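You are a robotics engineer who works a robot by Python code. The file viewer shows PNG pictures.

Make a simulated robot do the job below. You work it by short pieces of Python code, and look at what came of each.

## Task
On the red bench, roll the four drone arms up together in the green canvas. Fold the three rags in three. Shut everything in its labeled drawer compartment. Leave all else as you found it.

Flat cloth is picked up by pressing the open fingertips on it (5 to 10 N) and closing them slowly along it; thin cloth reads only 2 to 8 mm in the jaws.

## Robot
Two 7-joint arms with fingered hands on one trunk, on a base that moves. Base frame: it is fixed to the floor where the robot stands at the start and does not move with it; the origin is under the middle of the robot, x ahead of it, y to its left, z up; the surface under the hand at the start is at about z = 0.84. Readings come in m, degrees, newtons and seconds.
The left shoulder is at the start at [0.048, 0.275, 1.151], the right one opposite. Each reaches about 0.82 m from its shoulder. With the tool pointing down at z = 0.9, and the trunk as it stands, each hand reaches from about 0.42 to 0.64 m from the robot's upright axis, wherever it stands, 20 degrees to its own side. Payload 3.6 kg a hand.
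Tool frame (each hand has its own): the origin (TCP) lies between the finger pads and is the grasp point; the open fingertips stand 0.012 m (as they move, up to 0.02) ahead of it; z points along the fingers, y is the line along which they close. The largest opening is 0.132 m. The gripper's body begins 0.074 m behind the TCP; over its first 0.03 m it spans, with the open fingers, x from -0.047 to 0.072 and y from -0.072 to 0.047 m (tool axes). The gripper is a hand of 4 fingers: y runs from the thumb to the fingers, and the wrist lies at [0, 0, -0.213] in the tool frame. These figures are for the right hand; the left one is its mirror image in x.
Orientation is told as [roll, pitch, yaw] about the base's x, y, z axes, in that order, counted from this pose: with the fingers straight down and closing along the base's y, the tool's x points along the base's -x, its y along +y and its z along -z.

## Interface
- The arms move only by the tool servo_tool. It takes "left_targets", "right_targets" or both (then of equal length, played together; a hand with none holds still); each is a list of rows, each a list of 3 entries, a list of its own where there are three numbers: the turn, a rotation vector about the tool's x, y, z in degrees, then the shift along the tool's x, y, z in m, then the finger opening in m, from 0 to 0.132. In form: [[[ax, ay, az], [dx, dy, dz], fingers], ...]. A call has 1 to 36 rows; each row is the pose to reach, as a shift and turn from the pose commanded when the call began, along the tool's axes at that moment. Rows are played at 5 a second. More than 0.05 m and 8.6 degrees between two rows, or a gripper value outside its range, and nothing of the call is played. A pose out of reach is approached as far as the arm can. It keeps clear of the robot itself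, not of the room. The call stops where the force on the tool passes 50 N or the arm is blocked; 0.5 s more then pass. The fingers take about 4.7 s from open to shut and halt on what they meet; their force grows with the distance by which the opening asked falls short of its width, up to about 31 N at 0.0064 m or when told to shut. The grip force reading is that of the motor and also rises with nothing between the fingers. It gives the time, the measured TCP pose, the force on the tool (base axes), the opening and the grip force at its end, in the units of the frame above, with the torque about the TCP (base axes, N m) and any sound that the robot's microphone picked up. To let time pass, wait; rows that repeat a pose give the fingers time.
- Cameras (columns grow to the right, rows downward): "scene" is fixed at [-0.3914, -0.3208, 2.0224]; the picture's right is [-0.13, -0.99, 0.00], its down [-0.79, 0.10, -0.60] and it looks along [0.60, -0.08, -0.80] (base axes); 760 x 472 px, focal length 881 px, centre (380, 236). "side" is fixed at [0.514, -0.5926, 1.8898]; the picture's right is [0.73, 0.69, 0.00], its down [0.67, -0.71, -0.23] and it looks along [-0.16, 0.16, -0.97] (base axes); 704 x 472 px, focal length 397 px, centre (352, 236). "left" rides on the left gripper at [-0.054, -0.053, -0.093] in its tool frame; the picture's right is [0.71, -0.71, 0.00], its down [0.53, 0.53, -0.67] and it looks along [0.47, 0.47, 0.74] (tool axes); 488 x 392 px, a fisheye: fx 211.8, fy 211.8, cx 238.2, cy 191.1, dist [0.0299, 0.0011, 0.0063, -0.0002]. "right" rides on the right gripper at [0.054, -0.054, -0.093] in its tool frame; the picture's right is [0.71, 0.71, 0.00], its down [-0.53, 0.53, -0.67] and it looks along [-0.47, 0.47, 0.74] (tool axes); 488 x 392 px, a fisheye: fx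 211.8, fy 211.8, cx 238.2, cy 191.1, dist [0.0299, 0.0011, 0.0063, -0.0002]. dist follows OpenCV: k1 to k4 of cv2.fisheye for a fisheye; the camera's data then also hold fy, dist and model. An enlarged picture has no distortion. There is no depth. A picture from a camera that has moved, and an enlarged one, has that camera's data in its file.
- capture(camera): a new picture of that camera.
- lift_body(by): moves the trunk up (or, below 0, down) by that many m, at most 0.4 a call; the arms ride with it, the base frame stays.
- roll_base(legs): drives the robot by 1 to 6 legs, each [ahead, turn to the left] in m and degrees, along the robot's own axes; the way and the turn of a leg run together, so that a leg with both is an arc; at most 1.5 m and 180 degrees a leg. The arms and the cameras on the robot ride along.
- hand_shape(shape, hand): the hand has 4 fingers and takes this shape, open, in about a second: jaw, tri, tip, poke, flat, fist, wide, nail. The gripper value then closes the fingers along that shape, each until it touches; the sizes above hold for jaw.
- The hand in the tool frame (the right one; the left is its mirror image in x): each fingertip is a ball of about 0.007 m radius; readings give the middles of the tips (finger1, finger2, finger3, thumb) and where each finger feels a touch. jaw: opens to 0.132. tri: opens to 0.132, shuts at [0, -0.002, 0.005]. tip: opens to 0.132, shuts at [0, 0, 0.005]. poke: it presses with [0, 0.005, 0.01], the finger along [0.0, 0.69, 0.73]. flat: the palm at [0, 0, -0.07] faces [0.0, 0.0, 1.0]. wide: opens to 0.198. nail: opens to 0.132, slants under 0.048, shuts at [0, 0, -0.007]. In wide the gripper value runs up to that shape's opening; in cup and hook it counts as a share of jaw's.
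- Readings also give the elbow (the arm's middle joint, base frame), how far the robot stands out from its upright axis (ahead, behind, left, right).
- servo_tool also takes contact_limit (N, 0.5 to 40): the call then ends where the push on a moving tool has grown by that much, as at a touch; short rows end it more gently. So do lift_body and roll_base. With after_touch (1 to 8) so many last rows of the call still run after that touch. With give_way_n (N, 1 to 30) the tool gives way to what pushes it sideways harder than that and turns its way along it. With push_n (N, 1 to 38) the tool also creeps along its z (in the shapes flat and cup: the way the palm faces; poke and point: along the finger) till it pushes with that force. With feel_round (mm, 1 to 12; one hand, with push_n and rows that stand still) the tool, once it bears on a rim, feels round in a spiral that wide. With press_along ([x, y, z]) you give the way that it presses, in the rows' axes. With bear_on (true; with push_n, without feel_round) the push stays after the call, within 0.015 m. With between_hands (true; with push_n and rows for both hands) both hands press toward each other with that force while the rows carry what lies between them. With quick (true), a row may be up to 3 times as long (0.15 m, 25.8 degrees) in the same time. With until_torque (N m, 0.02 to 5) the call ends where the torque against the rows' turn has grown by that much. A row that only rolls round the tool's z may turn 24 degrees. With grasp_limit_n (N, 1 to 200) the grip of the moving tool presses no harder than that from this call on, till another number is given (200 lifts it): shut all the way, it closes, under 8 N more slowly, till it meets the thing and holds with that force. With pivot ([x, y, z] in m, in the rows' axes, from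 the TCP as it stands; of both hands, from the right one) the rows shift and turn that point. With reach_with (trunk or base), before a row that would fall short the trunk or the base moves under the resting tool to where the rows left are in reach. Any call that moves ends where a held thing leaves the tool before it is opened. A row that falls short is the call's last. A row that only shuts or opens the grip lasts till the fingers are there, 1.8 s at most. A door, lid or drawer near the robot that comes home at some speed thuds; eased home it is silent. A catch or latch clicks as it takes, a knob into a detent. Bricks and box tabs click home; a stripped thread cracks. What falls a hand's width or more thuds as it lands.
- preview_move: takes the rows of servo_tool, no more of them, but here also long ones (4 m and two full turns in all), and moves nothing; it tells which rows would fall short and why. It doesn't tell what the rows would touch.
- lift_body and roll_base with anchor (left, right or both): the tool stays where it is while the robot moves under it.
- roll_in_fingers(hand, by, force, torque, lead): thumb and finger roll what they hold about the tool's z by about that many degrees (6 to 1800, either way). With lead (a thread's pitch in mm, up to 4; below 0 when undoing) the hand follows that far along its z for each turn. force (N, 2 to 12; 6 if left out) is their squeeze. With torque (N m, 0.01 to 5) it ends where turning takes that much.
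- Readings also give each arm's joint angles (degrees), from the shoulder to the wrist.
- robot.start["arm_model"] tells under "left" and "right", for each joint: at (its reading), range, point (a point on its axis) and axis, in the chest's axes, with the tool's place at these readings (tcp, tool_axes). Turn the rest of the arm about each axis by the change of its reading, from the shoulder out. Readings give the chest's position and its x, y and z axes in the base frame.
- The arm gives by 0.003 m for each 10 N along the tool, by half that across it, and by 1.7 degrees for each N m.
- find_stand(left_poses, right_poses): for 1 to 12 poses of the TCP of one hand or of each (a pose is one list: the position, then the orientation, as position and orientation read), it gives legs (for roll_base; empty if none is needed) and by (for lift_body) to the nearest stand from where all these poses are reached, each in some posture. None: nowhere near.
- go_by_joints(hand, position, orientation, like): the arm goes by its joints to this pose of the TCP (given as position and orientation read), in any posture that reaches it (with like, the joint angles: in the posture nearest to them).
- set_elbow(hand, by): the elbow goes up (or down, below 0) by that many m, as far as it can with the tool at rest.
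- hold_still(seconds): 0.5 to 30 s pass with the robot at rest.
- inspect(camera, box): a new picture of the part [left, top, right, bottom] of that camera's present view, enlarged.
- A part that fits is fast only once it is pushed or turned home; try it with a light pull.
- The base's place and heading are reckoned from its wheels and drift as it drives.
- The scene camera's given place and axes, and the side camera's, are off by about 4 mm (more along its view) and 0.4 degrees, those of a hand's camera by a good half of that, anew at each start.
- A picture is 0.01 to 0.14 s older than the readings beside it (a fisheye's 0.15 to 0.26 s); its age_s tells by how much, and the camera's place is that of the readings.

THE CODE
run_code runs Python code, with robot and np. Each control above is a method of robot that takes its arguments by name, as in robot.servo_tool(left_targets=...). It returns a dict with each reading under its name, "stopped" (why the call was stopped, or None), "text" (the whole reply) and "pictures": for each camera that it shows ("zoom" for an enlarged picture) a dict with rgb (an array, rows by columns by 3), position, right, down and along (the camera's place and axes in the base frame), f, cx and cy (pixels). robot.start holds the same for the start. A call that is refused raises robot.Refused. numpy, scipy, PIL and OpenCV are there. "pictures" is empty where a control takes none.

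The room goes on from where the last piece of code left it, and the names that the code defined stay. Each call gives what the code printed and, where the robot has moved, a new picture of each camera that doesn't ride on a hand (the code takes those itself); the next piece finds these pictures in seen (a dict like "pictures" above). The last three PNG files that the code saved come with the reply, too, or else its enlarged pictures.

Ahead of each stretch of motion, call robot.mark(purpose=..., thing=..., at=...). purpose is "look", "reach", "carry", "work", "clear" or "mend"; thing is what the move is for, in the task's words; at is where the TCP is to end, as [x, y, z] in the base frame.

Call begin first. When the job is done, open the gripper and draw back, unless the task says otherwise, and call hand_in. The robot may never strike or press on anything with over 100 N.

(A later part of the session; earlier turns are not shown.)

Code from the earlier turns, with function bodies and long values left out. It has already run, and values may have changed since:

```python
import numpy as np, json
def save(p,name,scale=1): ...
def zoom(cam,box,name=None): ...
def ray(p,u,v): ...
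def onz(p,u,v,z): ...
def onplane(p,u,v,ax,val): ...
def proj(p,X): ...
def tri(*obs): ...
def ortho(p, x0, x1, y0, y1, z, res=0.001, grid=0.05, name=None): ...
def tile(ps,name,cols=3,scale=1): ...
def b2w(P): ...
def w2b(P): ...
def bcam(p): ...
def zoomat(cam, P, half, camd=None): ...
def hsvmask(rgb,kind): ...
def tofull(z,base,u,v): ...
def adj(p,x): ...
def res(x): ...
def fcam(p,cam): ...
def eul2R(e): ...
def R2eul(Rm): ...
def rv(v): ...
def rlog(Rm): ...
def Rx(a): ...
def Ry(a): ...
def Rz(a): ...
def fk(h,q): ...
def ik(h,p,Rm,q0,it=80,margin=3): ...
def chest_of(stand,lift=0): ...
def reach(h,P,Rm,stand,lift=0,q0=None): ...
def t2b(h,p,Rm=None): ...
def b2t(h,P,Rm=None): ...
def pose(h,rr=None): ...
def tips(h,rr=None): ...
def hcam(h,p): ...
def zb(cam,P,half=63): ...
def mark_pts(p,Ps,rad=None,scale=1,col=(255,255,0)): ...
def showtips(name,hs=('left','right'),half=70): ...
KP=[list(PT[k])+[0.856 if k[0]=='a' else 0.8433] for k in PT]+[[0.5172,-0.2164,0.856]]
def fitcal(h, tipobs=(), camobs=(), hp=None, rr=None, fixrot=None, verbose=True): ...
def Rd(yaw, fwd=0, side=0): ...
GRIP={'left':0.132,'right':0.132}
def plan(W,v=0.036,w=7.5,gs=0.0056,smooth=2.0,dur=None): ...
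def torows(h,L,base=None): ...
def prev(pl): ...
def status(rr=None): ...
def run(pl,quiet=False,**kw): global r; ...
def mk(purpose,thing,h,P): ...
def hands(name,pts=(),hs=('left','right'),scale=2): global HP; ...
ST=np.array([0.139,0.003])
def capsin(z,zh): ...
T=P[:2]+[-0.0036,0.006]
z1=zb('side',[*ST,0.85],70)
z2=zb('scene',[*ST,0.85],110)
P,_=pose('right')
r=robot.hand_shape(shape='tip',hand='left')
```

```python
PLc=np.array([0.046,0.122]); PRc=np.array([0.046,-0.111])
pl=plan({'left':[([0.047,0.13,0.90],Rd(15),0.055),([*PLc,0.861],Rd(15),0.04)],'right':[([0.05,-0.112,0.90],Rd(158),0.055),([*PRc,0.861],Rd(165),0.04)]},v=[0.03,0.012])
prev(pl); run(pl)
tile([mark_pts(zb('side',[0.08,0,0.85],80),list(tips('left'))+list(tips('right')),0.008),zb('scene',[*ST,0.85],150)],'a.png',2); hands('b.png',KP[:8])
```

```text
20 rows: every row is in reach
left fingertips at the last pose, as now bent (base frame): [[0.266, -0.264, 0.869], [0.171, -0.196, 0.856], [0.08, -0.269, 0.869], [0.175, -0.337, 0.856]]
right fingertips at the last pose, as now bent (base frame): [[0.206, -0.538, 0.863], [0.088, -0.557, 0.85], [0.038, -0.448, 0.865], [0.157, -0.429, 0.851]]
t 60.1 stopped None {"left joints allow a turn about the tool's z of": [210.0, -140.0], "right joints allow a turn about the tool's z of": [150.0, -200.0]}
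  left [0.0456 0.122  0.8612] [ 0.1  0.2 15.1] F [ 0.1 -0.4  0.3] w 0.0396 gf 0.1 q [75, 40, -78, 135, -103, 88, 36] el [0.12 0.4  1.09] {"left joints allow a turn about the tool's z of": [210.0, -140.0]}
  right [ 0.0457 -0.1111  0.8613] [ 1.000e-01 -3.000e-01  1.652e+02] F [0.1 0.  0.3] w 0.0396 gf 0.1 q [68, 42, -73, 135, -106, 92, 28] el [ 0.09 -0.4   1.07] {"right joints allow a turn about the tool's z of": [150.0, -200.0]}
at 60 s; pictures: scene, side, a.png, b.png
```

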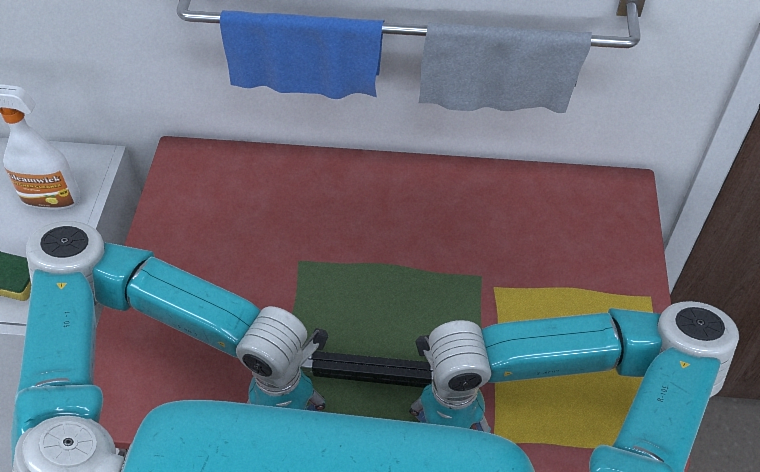

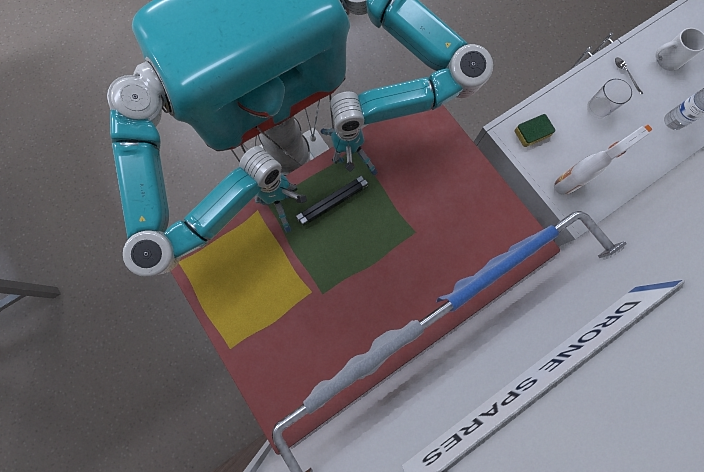

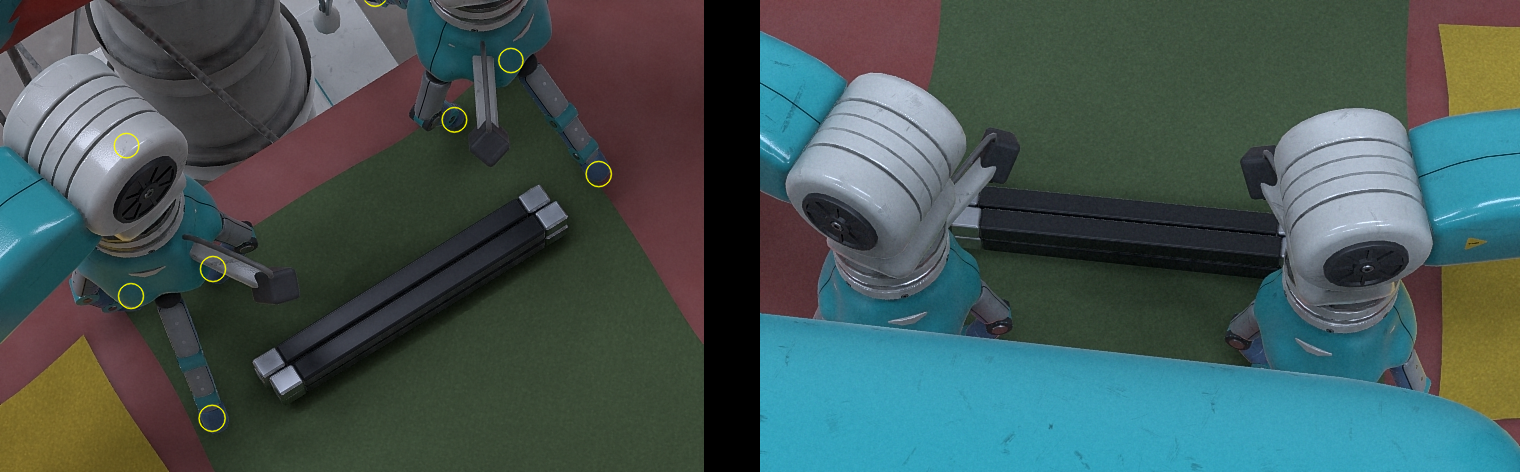

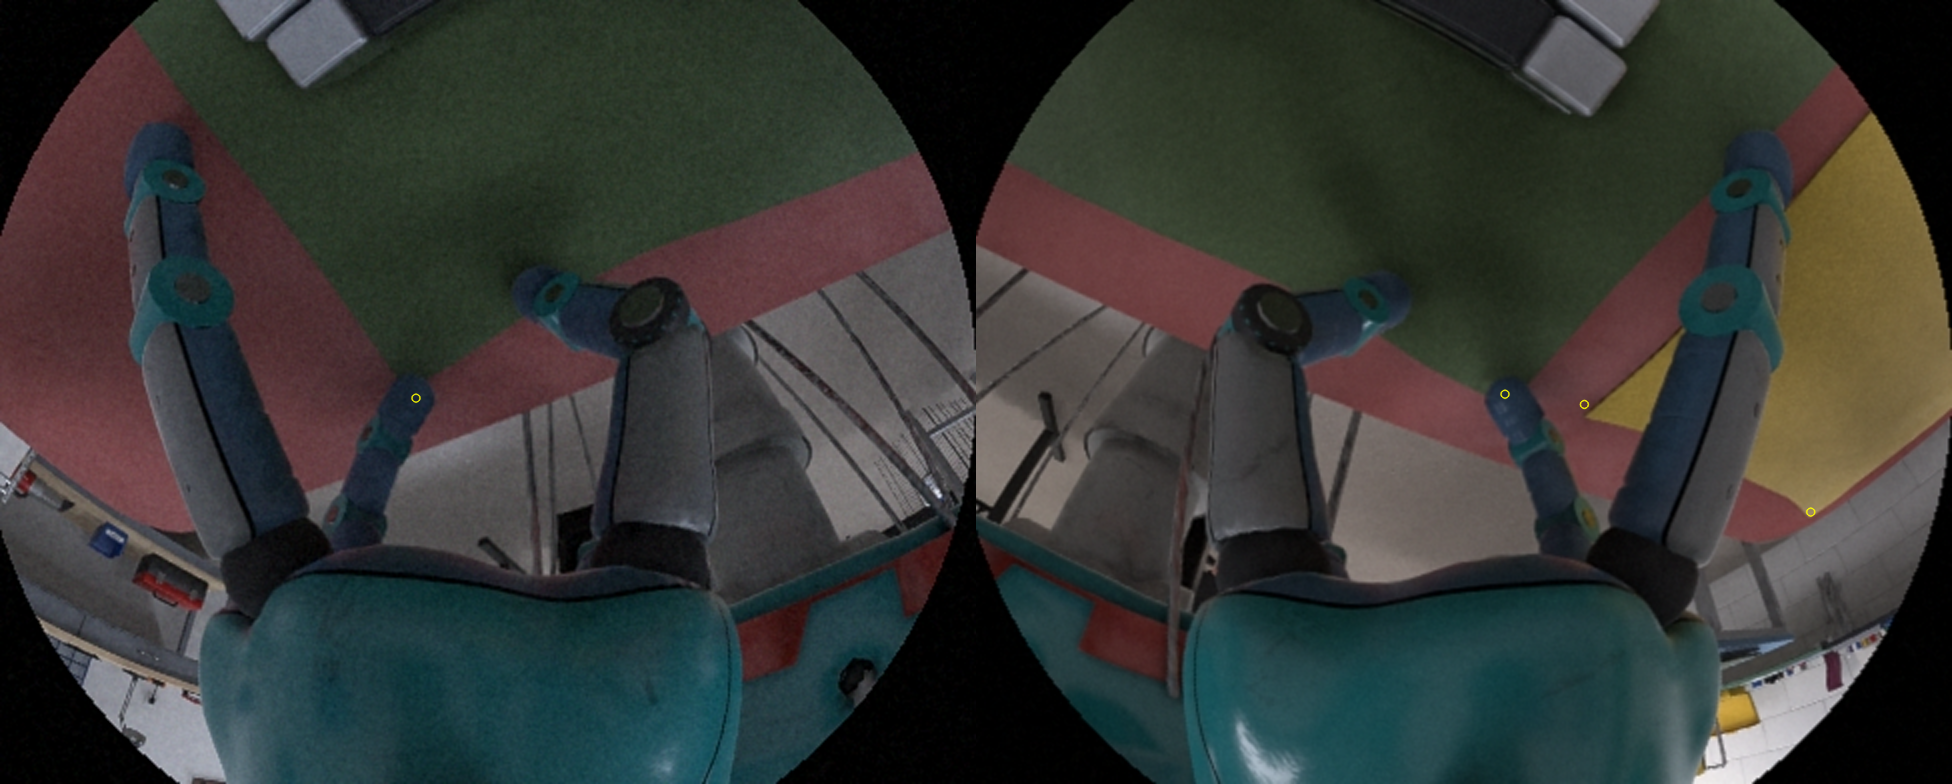

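```python
def pinch(hs,w0,shift=0.0,push=6,limit=20,step=0.004,pre=3,down=0.003):
    global r
    n=int(np.ceil(w0/step)); kw={}
    for h in hs:
        s=shift[h] if isinstance(shift,dict) else shift
        rows=[[[0,0,0],[0,0,down],w0]]*pre+[[[0,0,0],[0,round(s*k/n,5),down],round(max(w0*(1-k/n),0),4)] for k in range(1,n+1)]
        rows+=[rows[-1]]*2; kw[h+'_targets']=rows; GRIP[h]=0.0
    r=robot.servo_tool(**kw,push_n=push,grasp_limit_n=limit); status(); print(r['left_fingertips'],r['right_fingertips'])
mk('work','green canvas','right',[0.05,-0.097,0.856])
pinch(('left','right'),0.04,-0.014)
tile([zb('side',[0.08,0,0.85],80),zb('scene',[*ST,0.85],150)],'a.png',2); hands('b.png')
```

```text
t 63.6 stopped None {"left joints allow a turn about the tool's z of": [210.0, -140.0], "right joints allow a turn about the tool's z of": [150.0, -210.0]}
  left [0.0491 0.1084 0.8581] [ 0.  -0.2 15. ] F [ 0.1  2.6 18.2] w 0.0 gf 12.1 q [76, 37, -78, 132, -104, 88, 36] el [0.13 0.39 1.09] {'left_mean force': [0.49, 2.08, 13.85], "left joints allow a turn about the tool's z of": [210.0, -140.0]}
  right [ 0.0493 -0.0969  0.8584] [1.000e-01 1.000e-01 1.652e+02] F [-0.4 -4.  20.6] w 0.0 gf 3.6 q [69, 40, -74, 133, -106, 93, 28] el [ 0.09 -0.38  1.07] {'right_mean force': [-0.91, -1.49, 12.68], "right joints allow a turn about the tool's z of": [150.0, -210.0]}
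[[-0.096, 0.0003, -0.0086], [-0.0001, 0.0029, 0.0085], [0.0919, 0.0003, -0.0061], [-0.0003, -0.006, 0.0077]] [[0.0955, 0.0, -0.0095], [0.0005, 0.0055, 0.0082], [-0.096, 0.0005, -0.0102], [0.0002, -0.0031, 0.0068]]
at 64 s; pictures: scene, side, a.png, b.png
```

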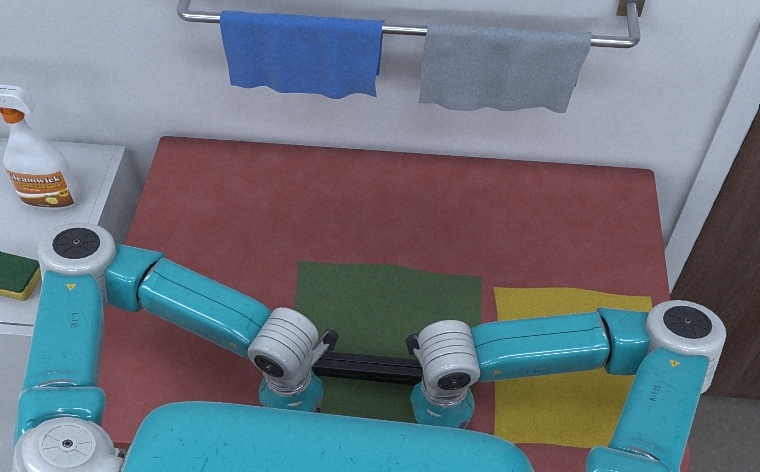

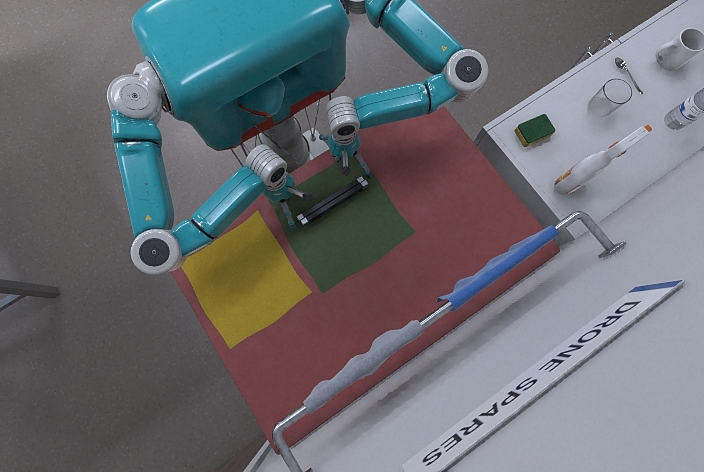

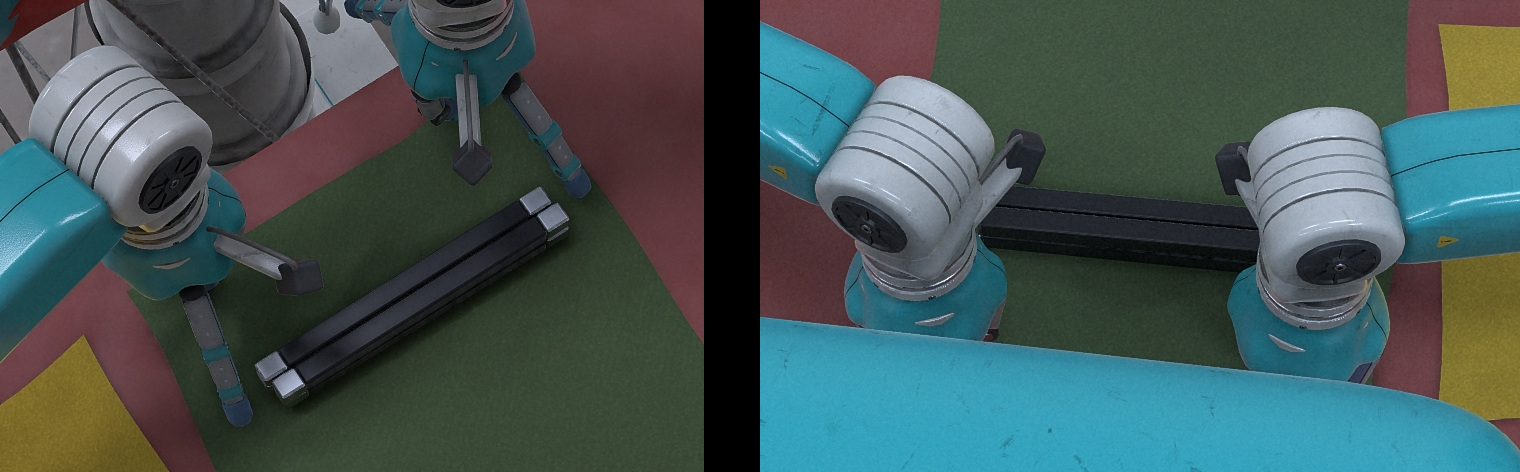

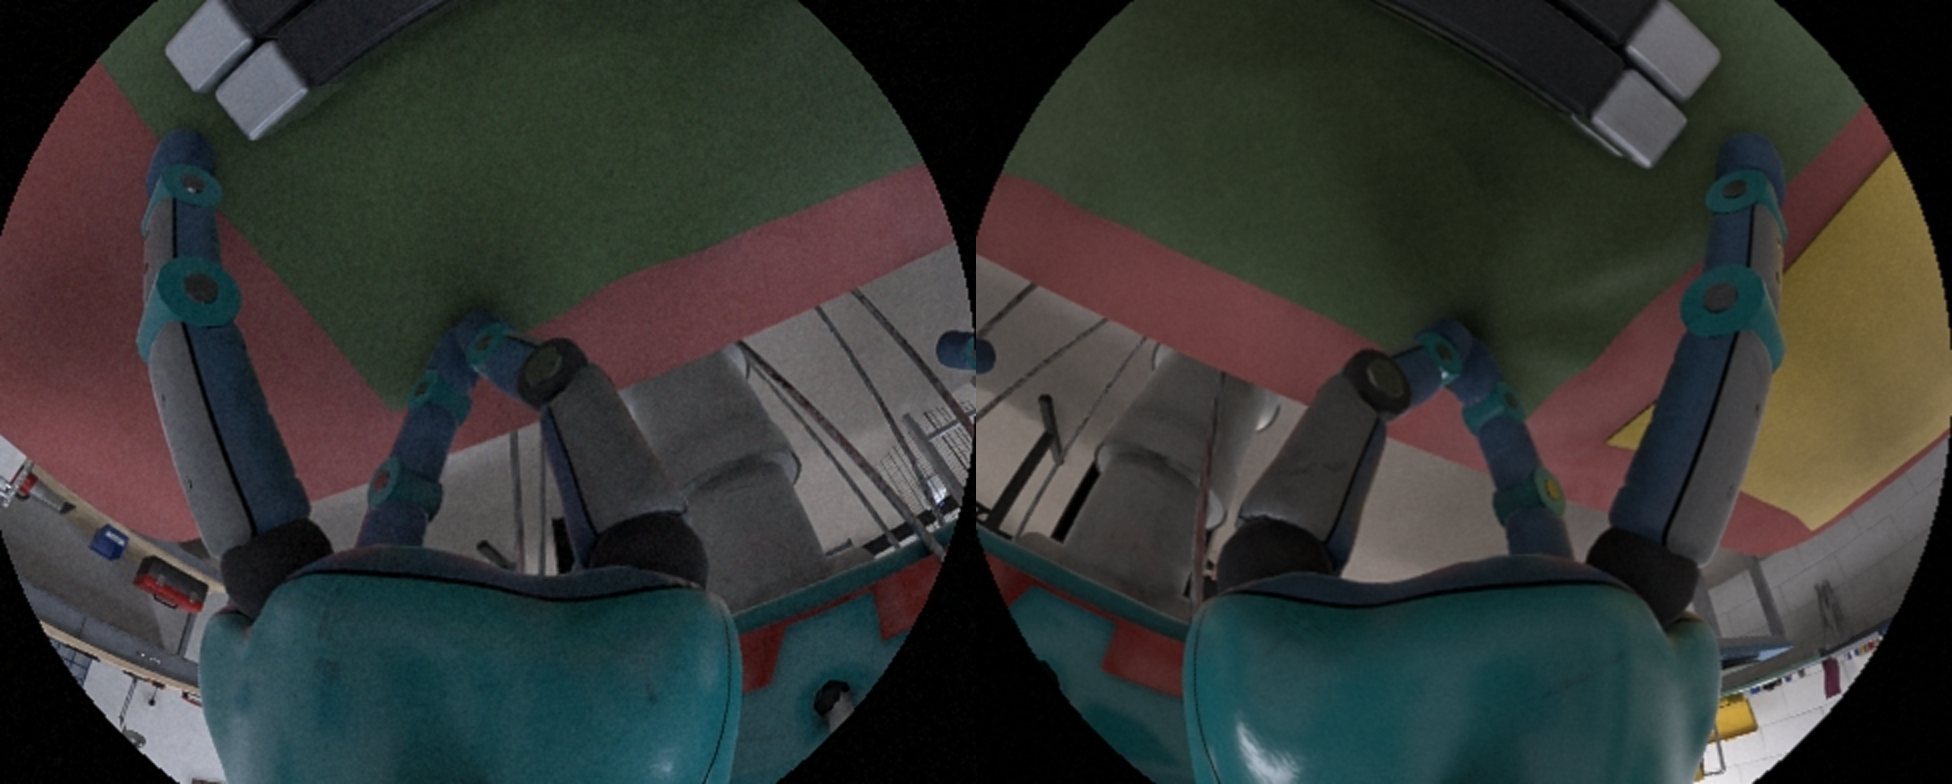

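```python
mk('mend','green canvas','right',[*PRc,0.856])
PL_,_=pose('left'); PR_,_=pose('right')
run(plan({'left':[([*PL_[:2],0.864],None,0.0),([*PLc,0.863],Rd(15),0.042),([*PLc,0.858],Rd(15),0.042)],'right':[([*PR_[:2],0.864],None,0.0),([*PRc,0.863],Rd(165),0.042),([*PRc,0.858],Rd(165),0.042)]},v=0.008,smooth=1))
print(r['left_fingertips'],r['right_fingertips'])
def press(hs,push=6,n=6):
    global r
    r=robot.servo_tool(**{h+'_targets':[[[0,0,0],[0,0,0],GRIP[h]]]*n for h in hs},push_n=push); status(); print(r['left_fingertips'],r['right_fingertips'])
press(('left','right'))
hands('b.png')
```

```text
t 66.8 stopped None {"left joints allow a turn about the tool's z of": [210.0, -140.0], "right joints allow a turn about the tool's z of": [150.0, -210.0]}
  left [0.0463 0.1211 0.8541] [-0.2 -0.1 15. ] F [ 1.4 -0.2  7.6] w 0.0411 gf 0.1 q [74, 39, -79, 134, -105, 88, 36] el [0.12 0.4  1.09] {"left joints allow a turn about the tool's z of": [210.0, -140.0]}
  right [ 0.047  -0.1104  0.8549] [ -0.6   0.  165.2] F [ 0.7  0.2 10.3] w 0.0418 gf 0.1 q [67, 43, -74, 135, -108, 92, 28] el [ 0.08 -0.4   1.07] {"right joints allow a turn about the tool's z of": [150.0, -210.0]}
  ! left off target by 0.004
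  ! right off target by 0.0032
[[-0.0974, -0.0002, -0.0097], [0.0003, 0.026, 0.0049], [0.0956, 0.0, -0.0096], [0.0001, -0.0269, 0.0052]] [[0.0955, 0.0, -0.0095], [-0.0004, 0.0253, 0.0044], [-0.0966, 0.0, -0.0102], [0.0003, -0.026, 0.0039]]
t 68.5 stopped None {"left joints allow a turn about the tool's z of": [210.0, -140.0], "right joints allow a turn about the tool's z of": [150.0, -210.0]}
  left [0.0466 0.1213 0.855 ] [-0.1  0.  15. ] F [ 0.2 -1.8  8.8] w 0.0392 gf 0.1 q [74, 39, -79, 134, -105, 88, 36] el [0.12 0.4  1.09] {'left_mean force': [0.11, -1.24, 7.03], "left joints allow a turn about the tool's z of": [210.0, -140.0]}
  right [ 0.0466 -0.1103  0.8566] [-5.000e-01 -1.000e-01  1.652e+02] F [0.8 3.2 6.9] w 0.0418 gf 0.0 q [68, 42, -74, 135, -107, 92, 28] el [ 0.08 -0.4   1.07] {'right_mean force': [1.03, 1.66, 7.4], "right joints allow a turn about the tool's z of": [150.0, -210.0]}
[[-0.0974, -0.0002, -0.0097], [-0.0001, 0.0268, 0.005], [0.0956, 0.0, -0.0096], [-0.0002, -0.0276, 0.0058]] [[0.0955, 0.0, -0.0095], [0.0006, 0.0272, 0.0048], [-0.0966, 0.0, -0.0102], [-0.0002, -0.03, 0.0062]]
at 69 s; pictures: scene, side, b.png
```

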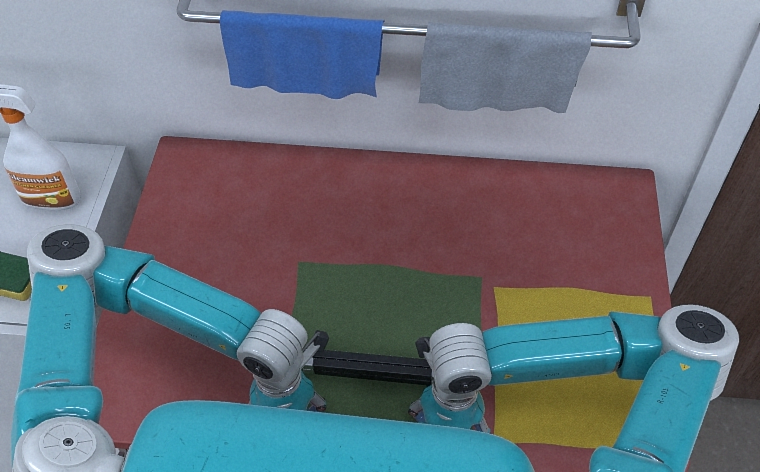

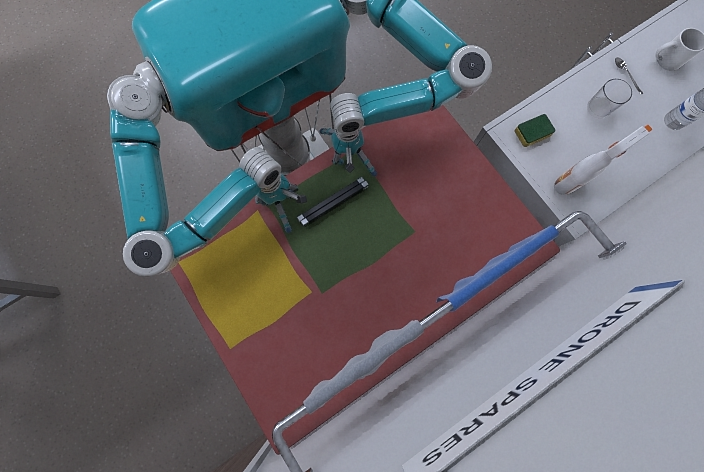

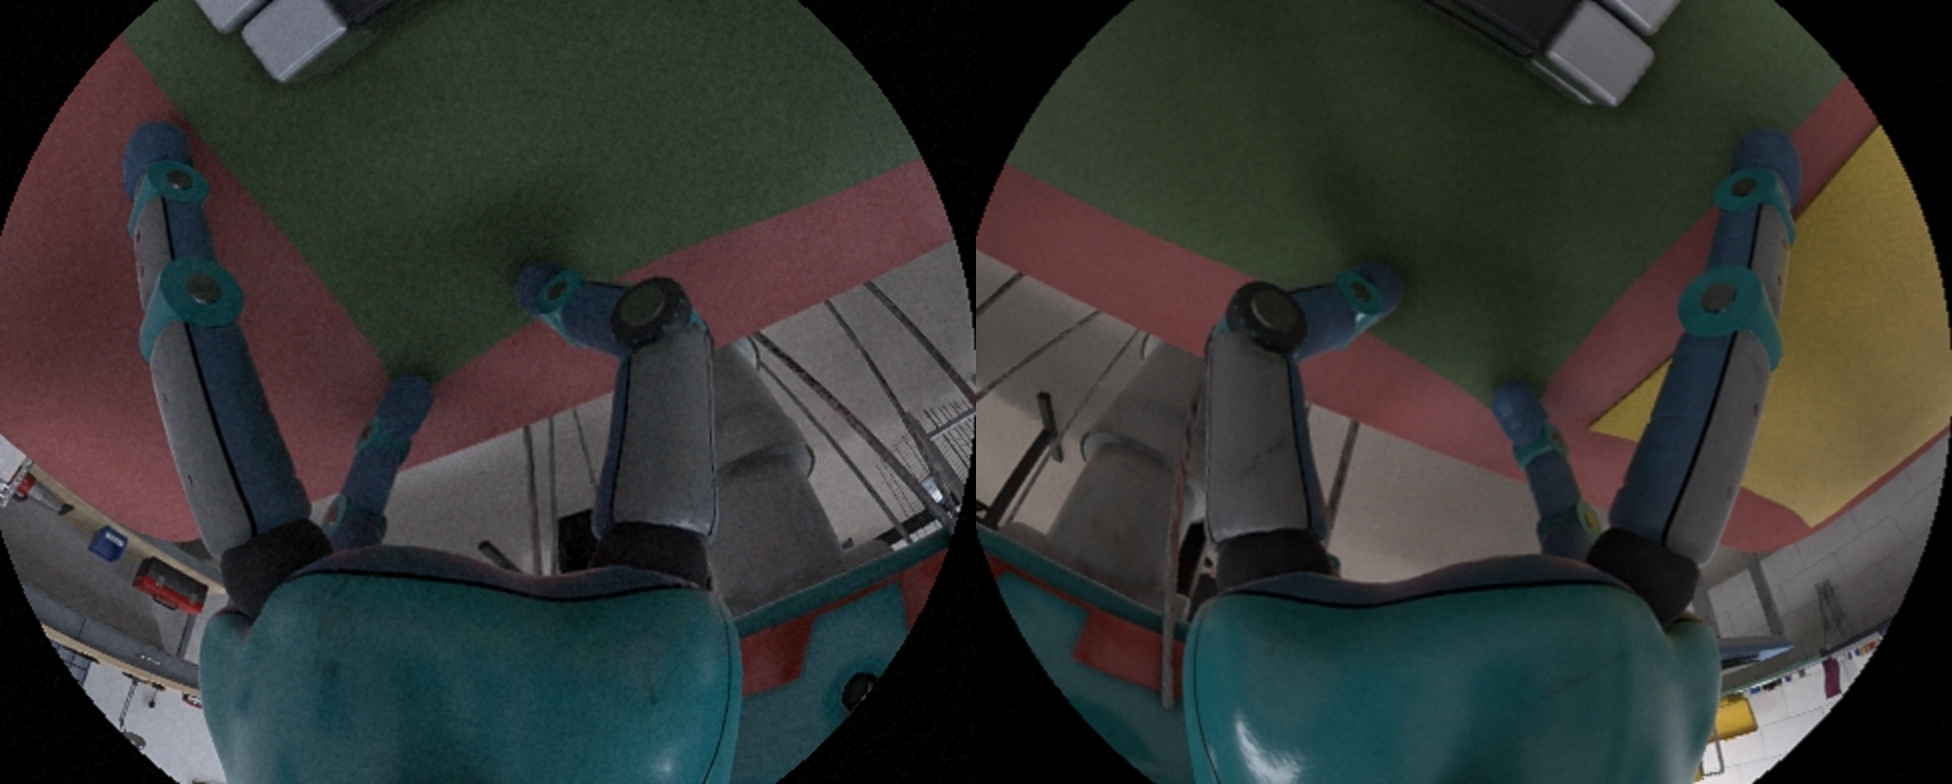

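```python
def closeto(hs,w1,shift=0.0,push=6,limit=None,step=0.004,extra=1,up=0.0):
    global r
    kw={}; w0=GRIP[hs[0]]; n=int(np.ceil((w0-w1)/step-1e-6))
    for h in hs:
        s=shift[h] if isinstance(shift,dict) else shift
        rows=[[[0,0,0],[0,round(s*k/n,5),round(-up*k/n,5)],round(w0+(w1-w0)*k/n,4)] for k in range(1,n+1)]
        rows+=[rows[-1]]*extra; kw[h+'_targets']=rows; GRIP[h]=w1
    if limit: kw['grasp_limit_n']=limit
    if push: kw['push_n']=push
    r=robot.servo_tool(**kw); status(); print(r['left_fingertips'],r['right_fingertips'])
def handzoom(name,hs=('left','right'),box=(170,95,310,235)):
    tile([zoom(h,list(box)) for h in hs],name,2,1.5)
mk('work','green canvas','right',[0.05,-0.097,0.856])
closeto(('left','right'),0.018,-0.008)
hands('b.png'); handzoom('a.png')
```

```text
t 70.6 stopped None {"left joints allow a turn about the tool's z of": [210.0, -140.0], "right joints allow a turn about the tool's z of": [150.0, -210.0]}
  left [0.0486 0.1136 0.8511] [ 0.   0.  15.1] F [ 0.8 -0.1  1.8] w 0.0163 gf 3.9 q [74, 38, -79, 133, -105, 88, 36] el [0.12 0.39 1.08] {"left joints allow a turn about the tool's z of": [210.0, -140.0]}
  right [ 0.049  -0.1036  0.8526] [-5.000e-01 -1.000e-01  1.652e+02] F [-0.2 -0.7  4.7] w 0.0174 gf 4.6 q [68, 41, -74, 134, -108, 92, 28] el [ 0.09 -0.39  1.06] {"right joints allow a turn about the tool's z of": [150.0, -210.0]}
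[[-0.0894, -0.0001, -0.0036], [0.0004, 0.0064, -0.0002], [0.0913, 0.0002, -0.0054], [0.0001, -0.0058, 0.0001]] [[0.0896, 0.0001, -0.0028], [0.0007, -0.0151, -0.0007], [-0.0888, 0.0005, -0.0044], [0.0005, -0.0261, 0.0018]]
at 72 s; pictures: scene, side, b.png, a.png
```

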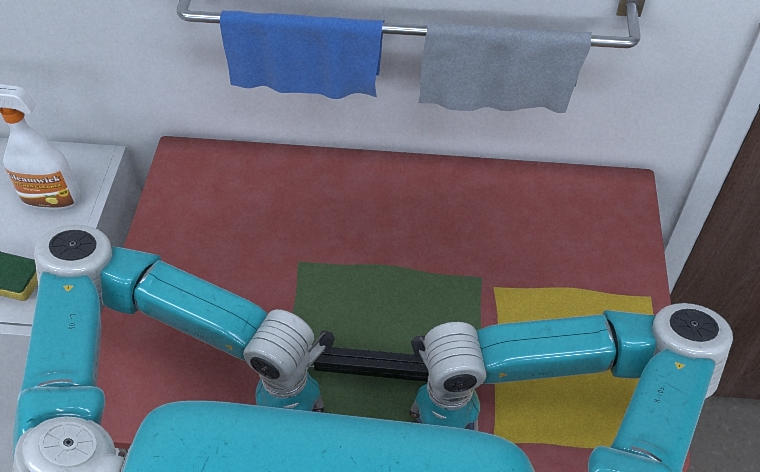

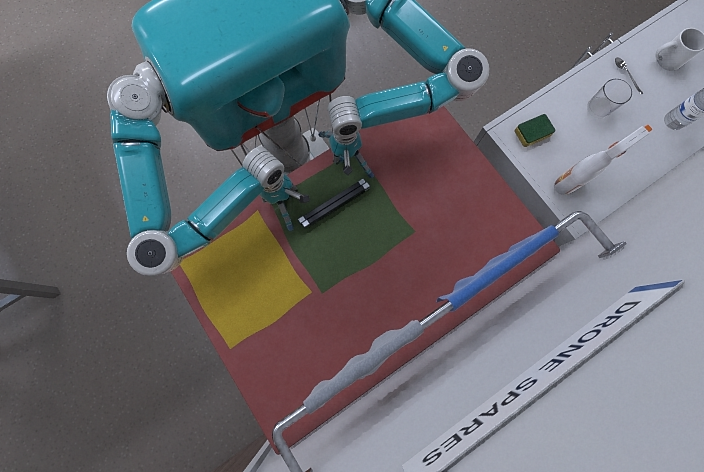

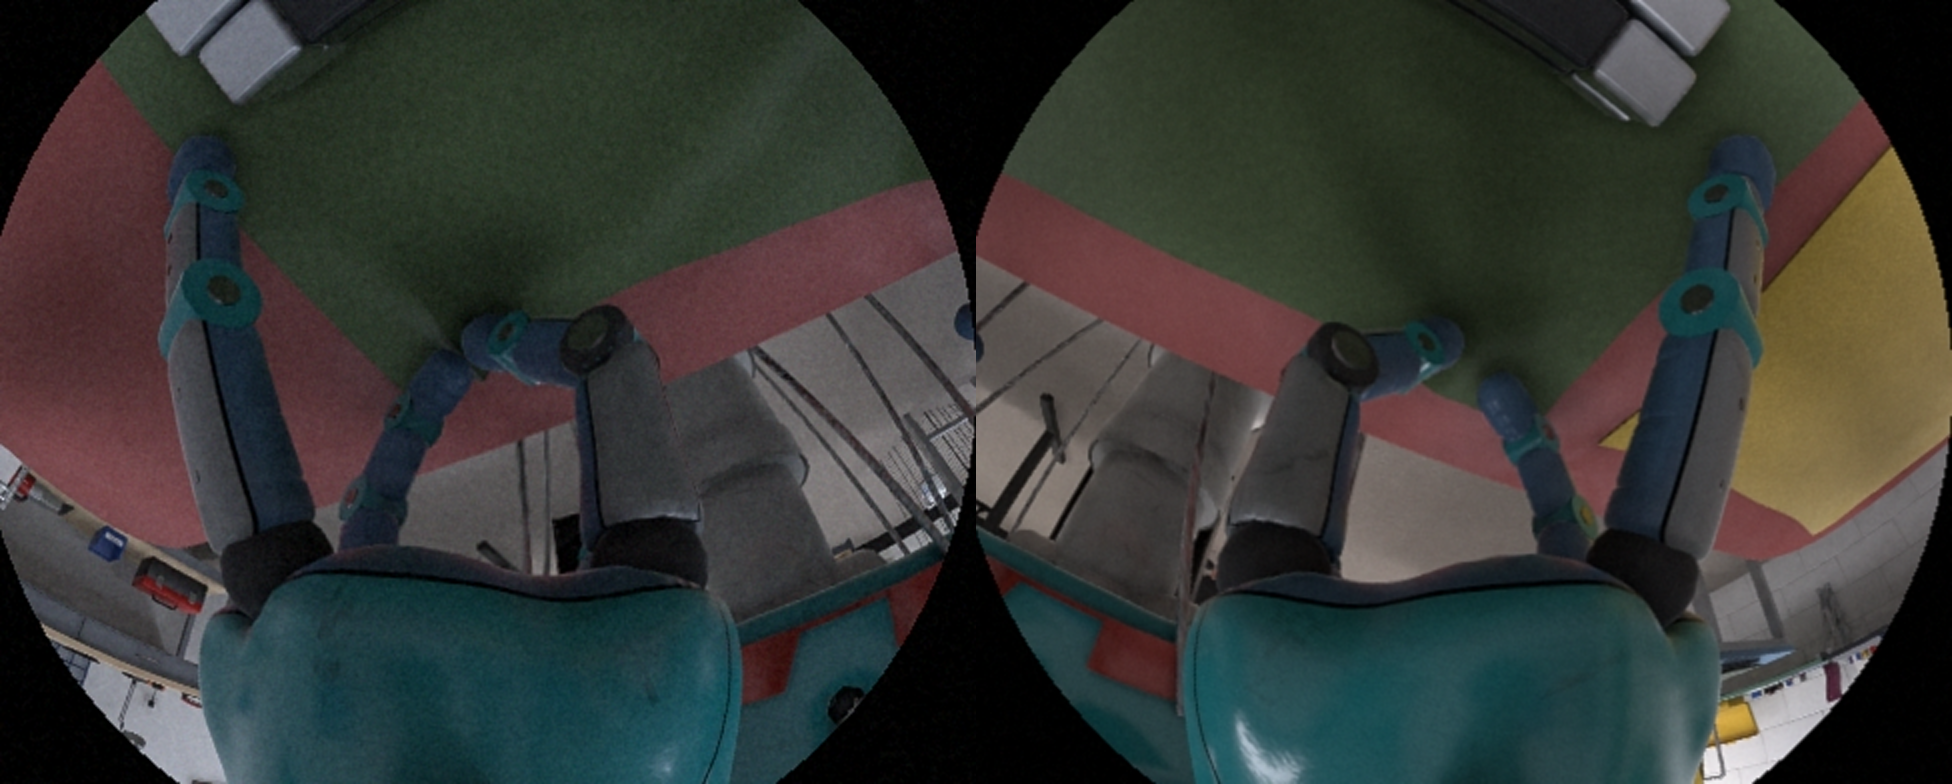

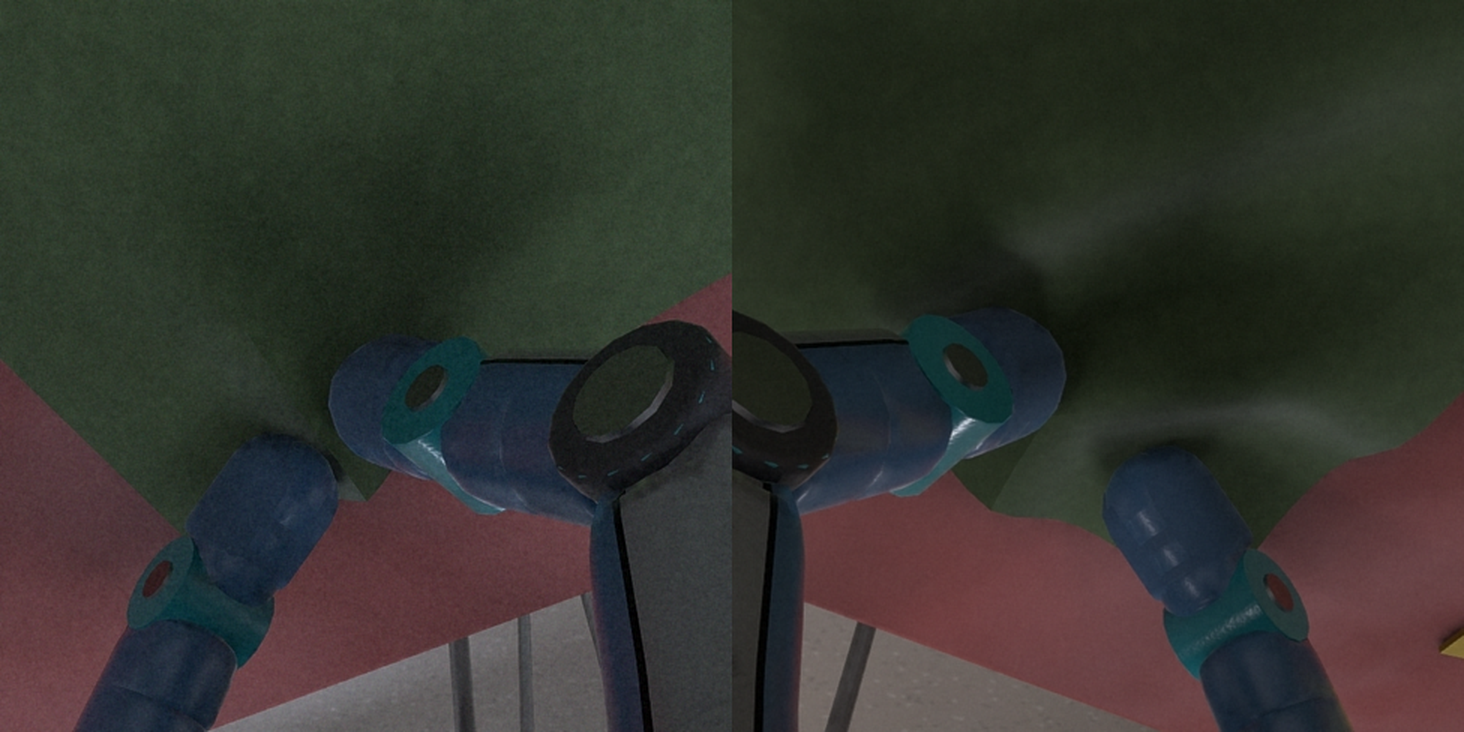

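```python
closeto(('left','right'),0.0,-0.004,extra=3,step=0.0045)
hands('b.png'); handzoom('a.png'); tile([zb('side',[0.08,0,0.85],80)],'c.png',1)
```

```text
t 74.2 stopped stopped in row 7 (left hand): the held thing left the tool; the commanded pose is now the measured one {"left joints allow a turn about the tool's z of": [210.0, -140.0], "right joints allow a turn about the tool's z of": [150.0, -210.0], 'stopped in row 7 (left hand)': 'the held thing left the tool; the commanded pose is now the measured one'}
  left [0.049  0.1101 0.854 ] [-0.1 -0.1 15.1] F [ 0.8  0.5 11.4] w 0.0 gf 0.0 q [75, 37, -79, 132, -105, 88, 36] el [0.13 0.39 1.08] {'left_mean force': [0.16, -0.13, 1.54], "left joints allow a turn about the tool's z of": [210.0, -140.0]}
  right [ 0.0501 -0.0991  0.8533] [-4.000e-01 -1.000e-01  1.652e+02] F [ 0.  -0.2  2.1] w 0.0089 gf 20.3 q [68, 40, -74, 133, -107, 92, 28] el [ 0.09 -0.39  1.06] {'right_mean force': [-0.19, -0.2, 2.65], "right joints allow a turn about the tool's z of": [150.0, -210.0]}
[[-0.0967, -0.0001, -0.0093], [0.0001, 0.0066, 0.0042], [0.0955, -0.0001, -0.0077], [0.0, -0.0029, 0.0043]] [[0.083, 0.0001, 0.0009], [0.0005, 0.0007, 0.0009], [-0.0807, -0.0002, 0.0023], [0.0002, -0.0069, 0.002]]
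at 74 s; pictures: scene, side, b.png, a.png, c.png
```

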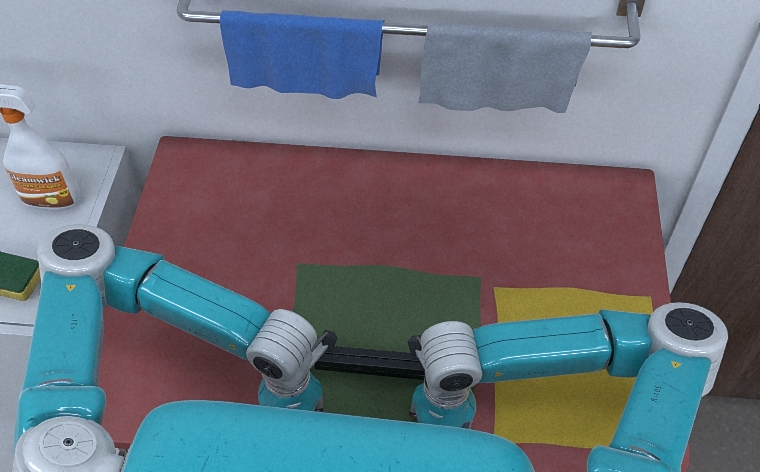

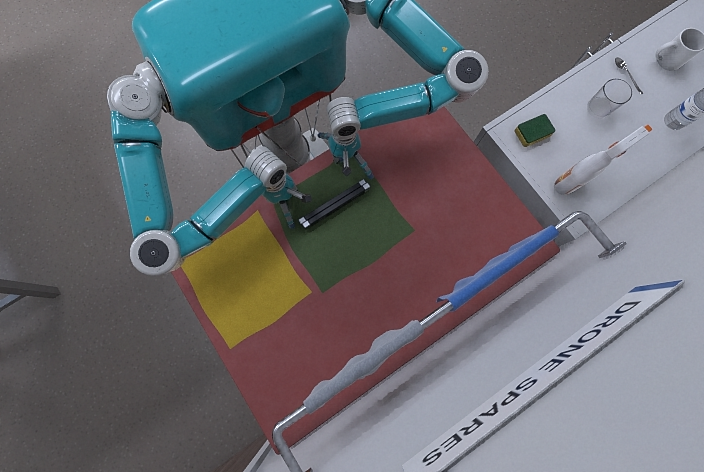

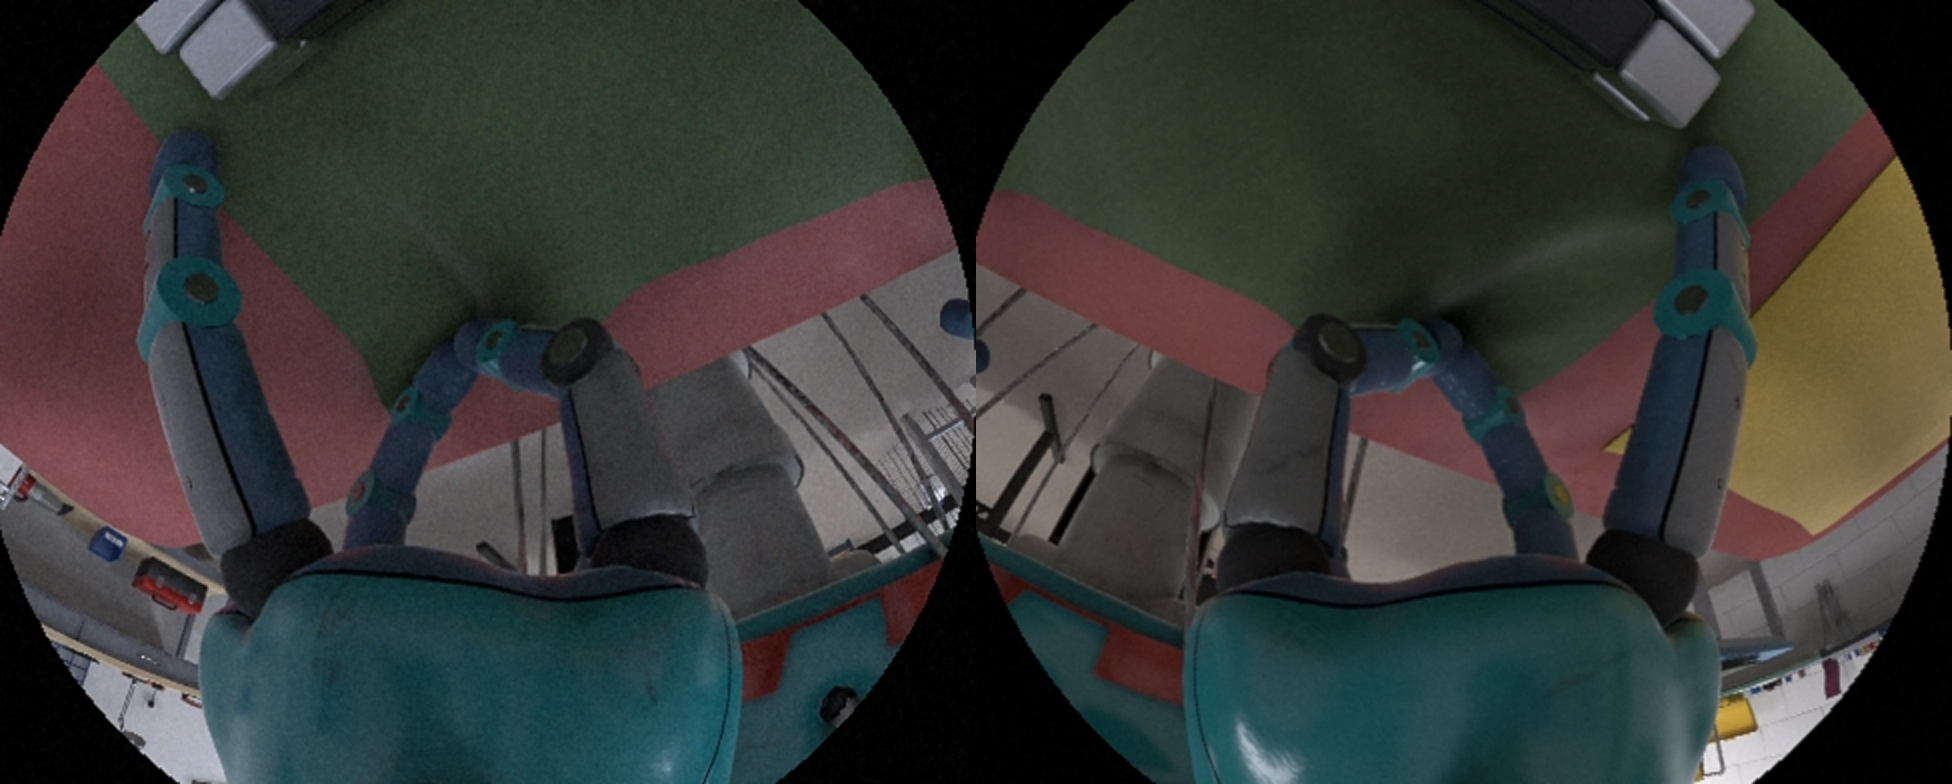

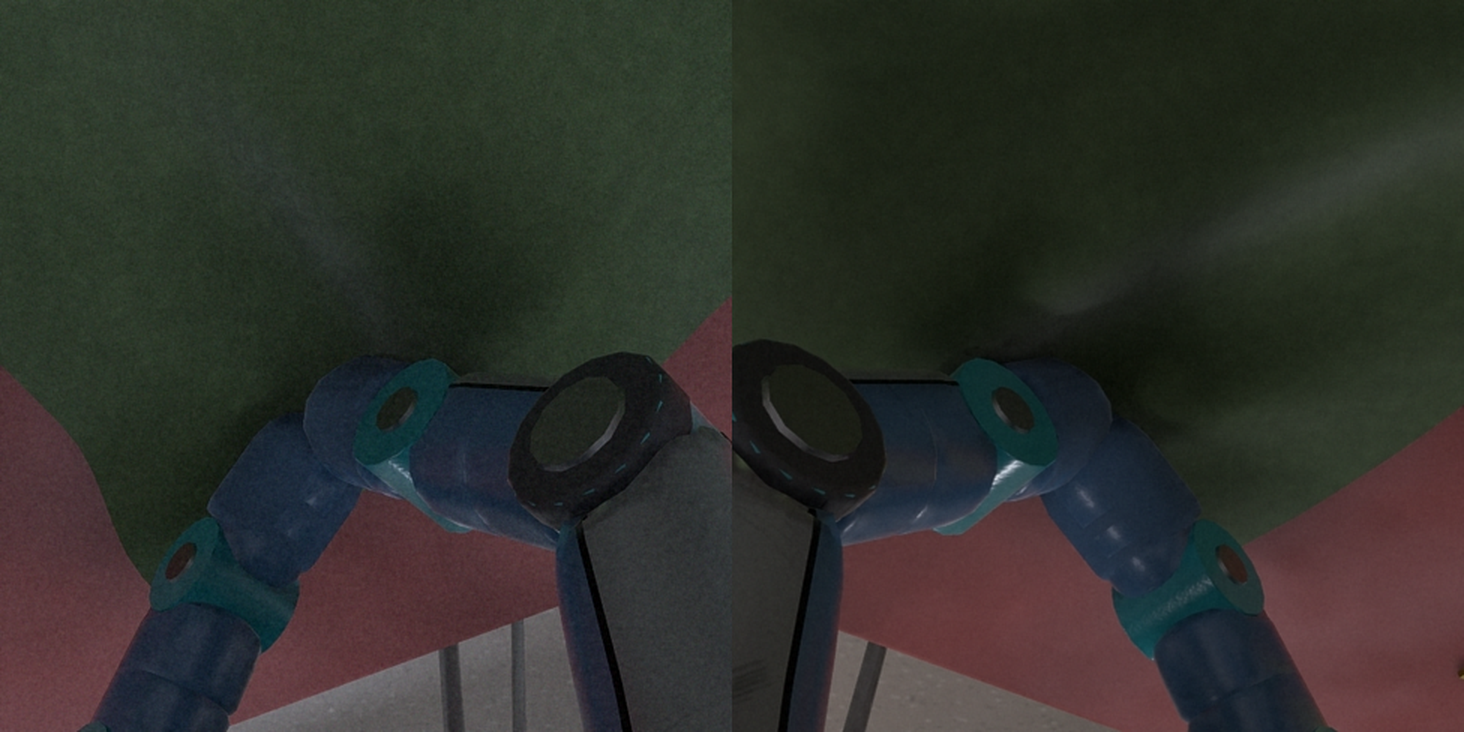

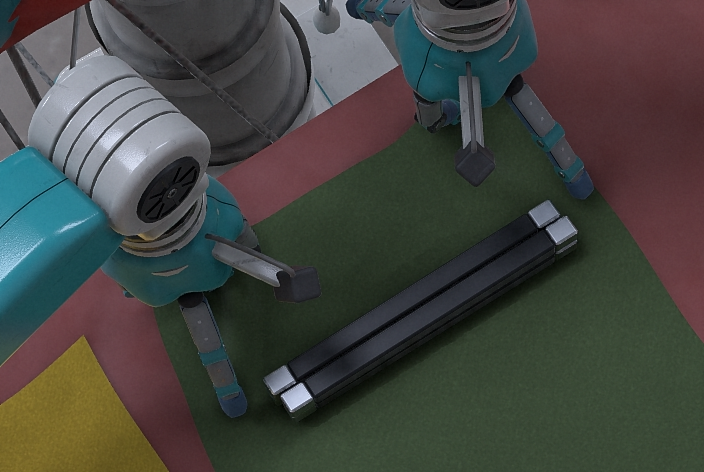

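```python
def basepose(h):
    p=np.array(r[h+'_position']); Rm=eul2R(r[h+'_orientation'])
    F=np.array(r[h+'_wrist_force']); fz=F@Rm[:,2]
    if abs(fz)>3 and not (r['stopped'] and 'measured' in r['stopped']): p=p-Rm[:,2]*fz*0.0003
    return p,Rm
_torows=torows
def torows(h,L,base=None): return _torows(h,L,base if base is not None else basepose(h))
mk('mend','green canvas','left',[0.047,0.108,0.858])
PL_,_=pose('left'); PR_,_=pose('right')
run(plan({'left':[([*PL_[:2],0.864],None,0.006),([0.046,0.108,0.863],Rd(12),0.06)],'right':[([*PR_[:2],0.859],None,0.0),([*PR_[:2],0.863],None,0.0)]},v=0.006,smooth=1),grasp_limit_n=7)
hands('b.png'); handzoom('a.png'); tile([zb('side',[0.08,0,0.85],80)],'c.png',1)
```

```text
t 75.2 stopped stopped in row 4 (right hand): the held thing left the tool; the commanded pose is now the measured one {"left joints allow a turn about the tool's z of": [210.0, -140.0], "right joints allow a turn about the tool's z of": [150.0, -200.0], 'stopped in row 4 (right hand)': 'the held thing left the tool; the commanded pose is now the measured one'}
  left [0.0487 0.1107 0.8603] [ 0.1  0.1 14.5] F [-0.1 -0.1  0.2] w 0.0181 gf 0.1 q [76, 37, -78, 133, -103, 89, 36] el [0.13 0.39 1.09] {"left joints allow a turn about the tool's z of": [210.0, -140.0]}
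  right [ 0.0502 -0.0996  0.859 ] [-4.000e-01 -1.000e-01  1.652e+02] F [-0.1  0.1  0. ] w 0.0015 gf 0.0 q [68, 40, -73, 133, -106, 92, 28] el [ 0.09 -0.39  1.07] {"right joints allow a turn about the tool's z of": [150.0, -200.0]}
  ! left off target by 0.0047
  ! right off target by 0.004
at 75 s; pictures: scene, side, b.png, a.png, c.png
```

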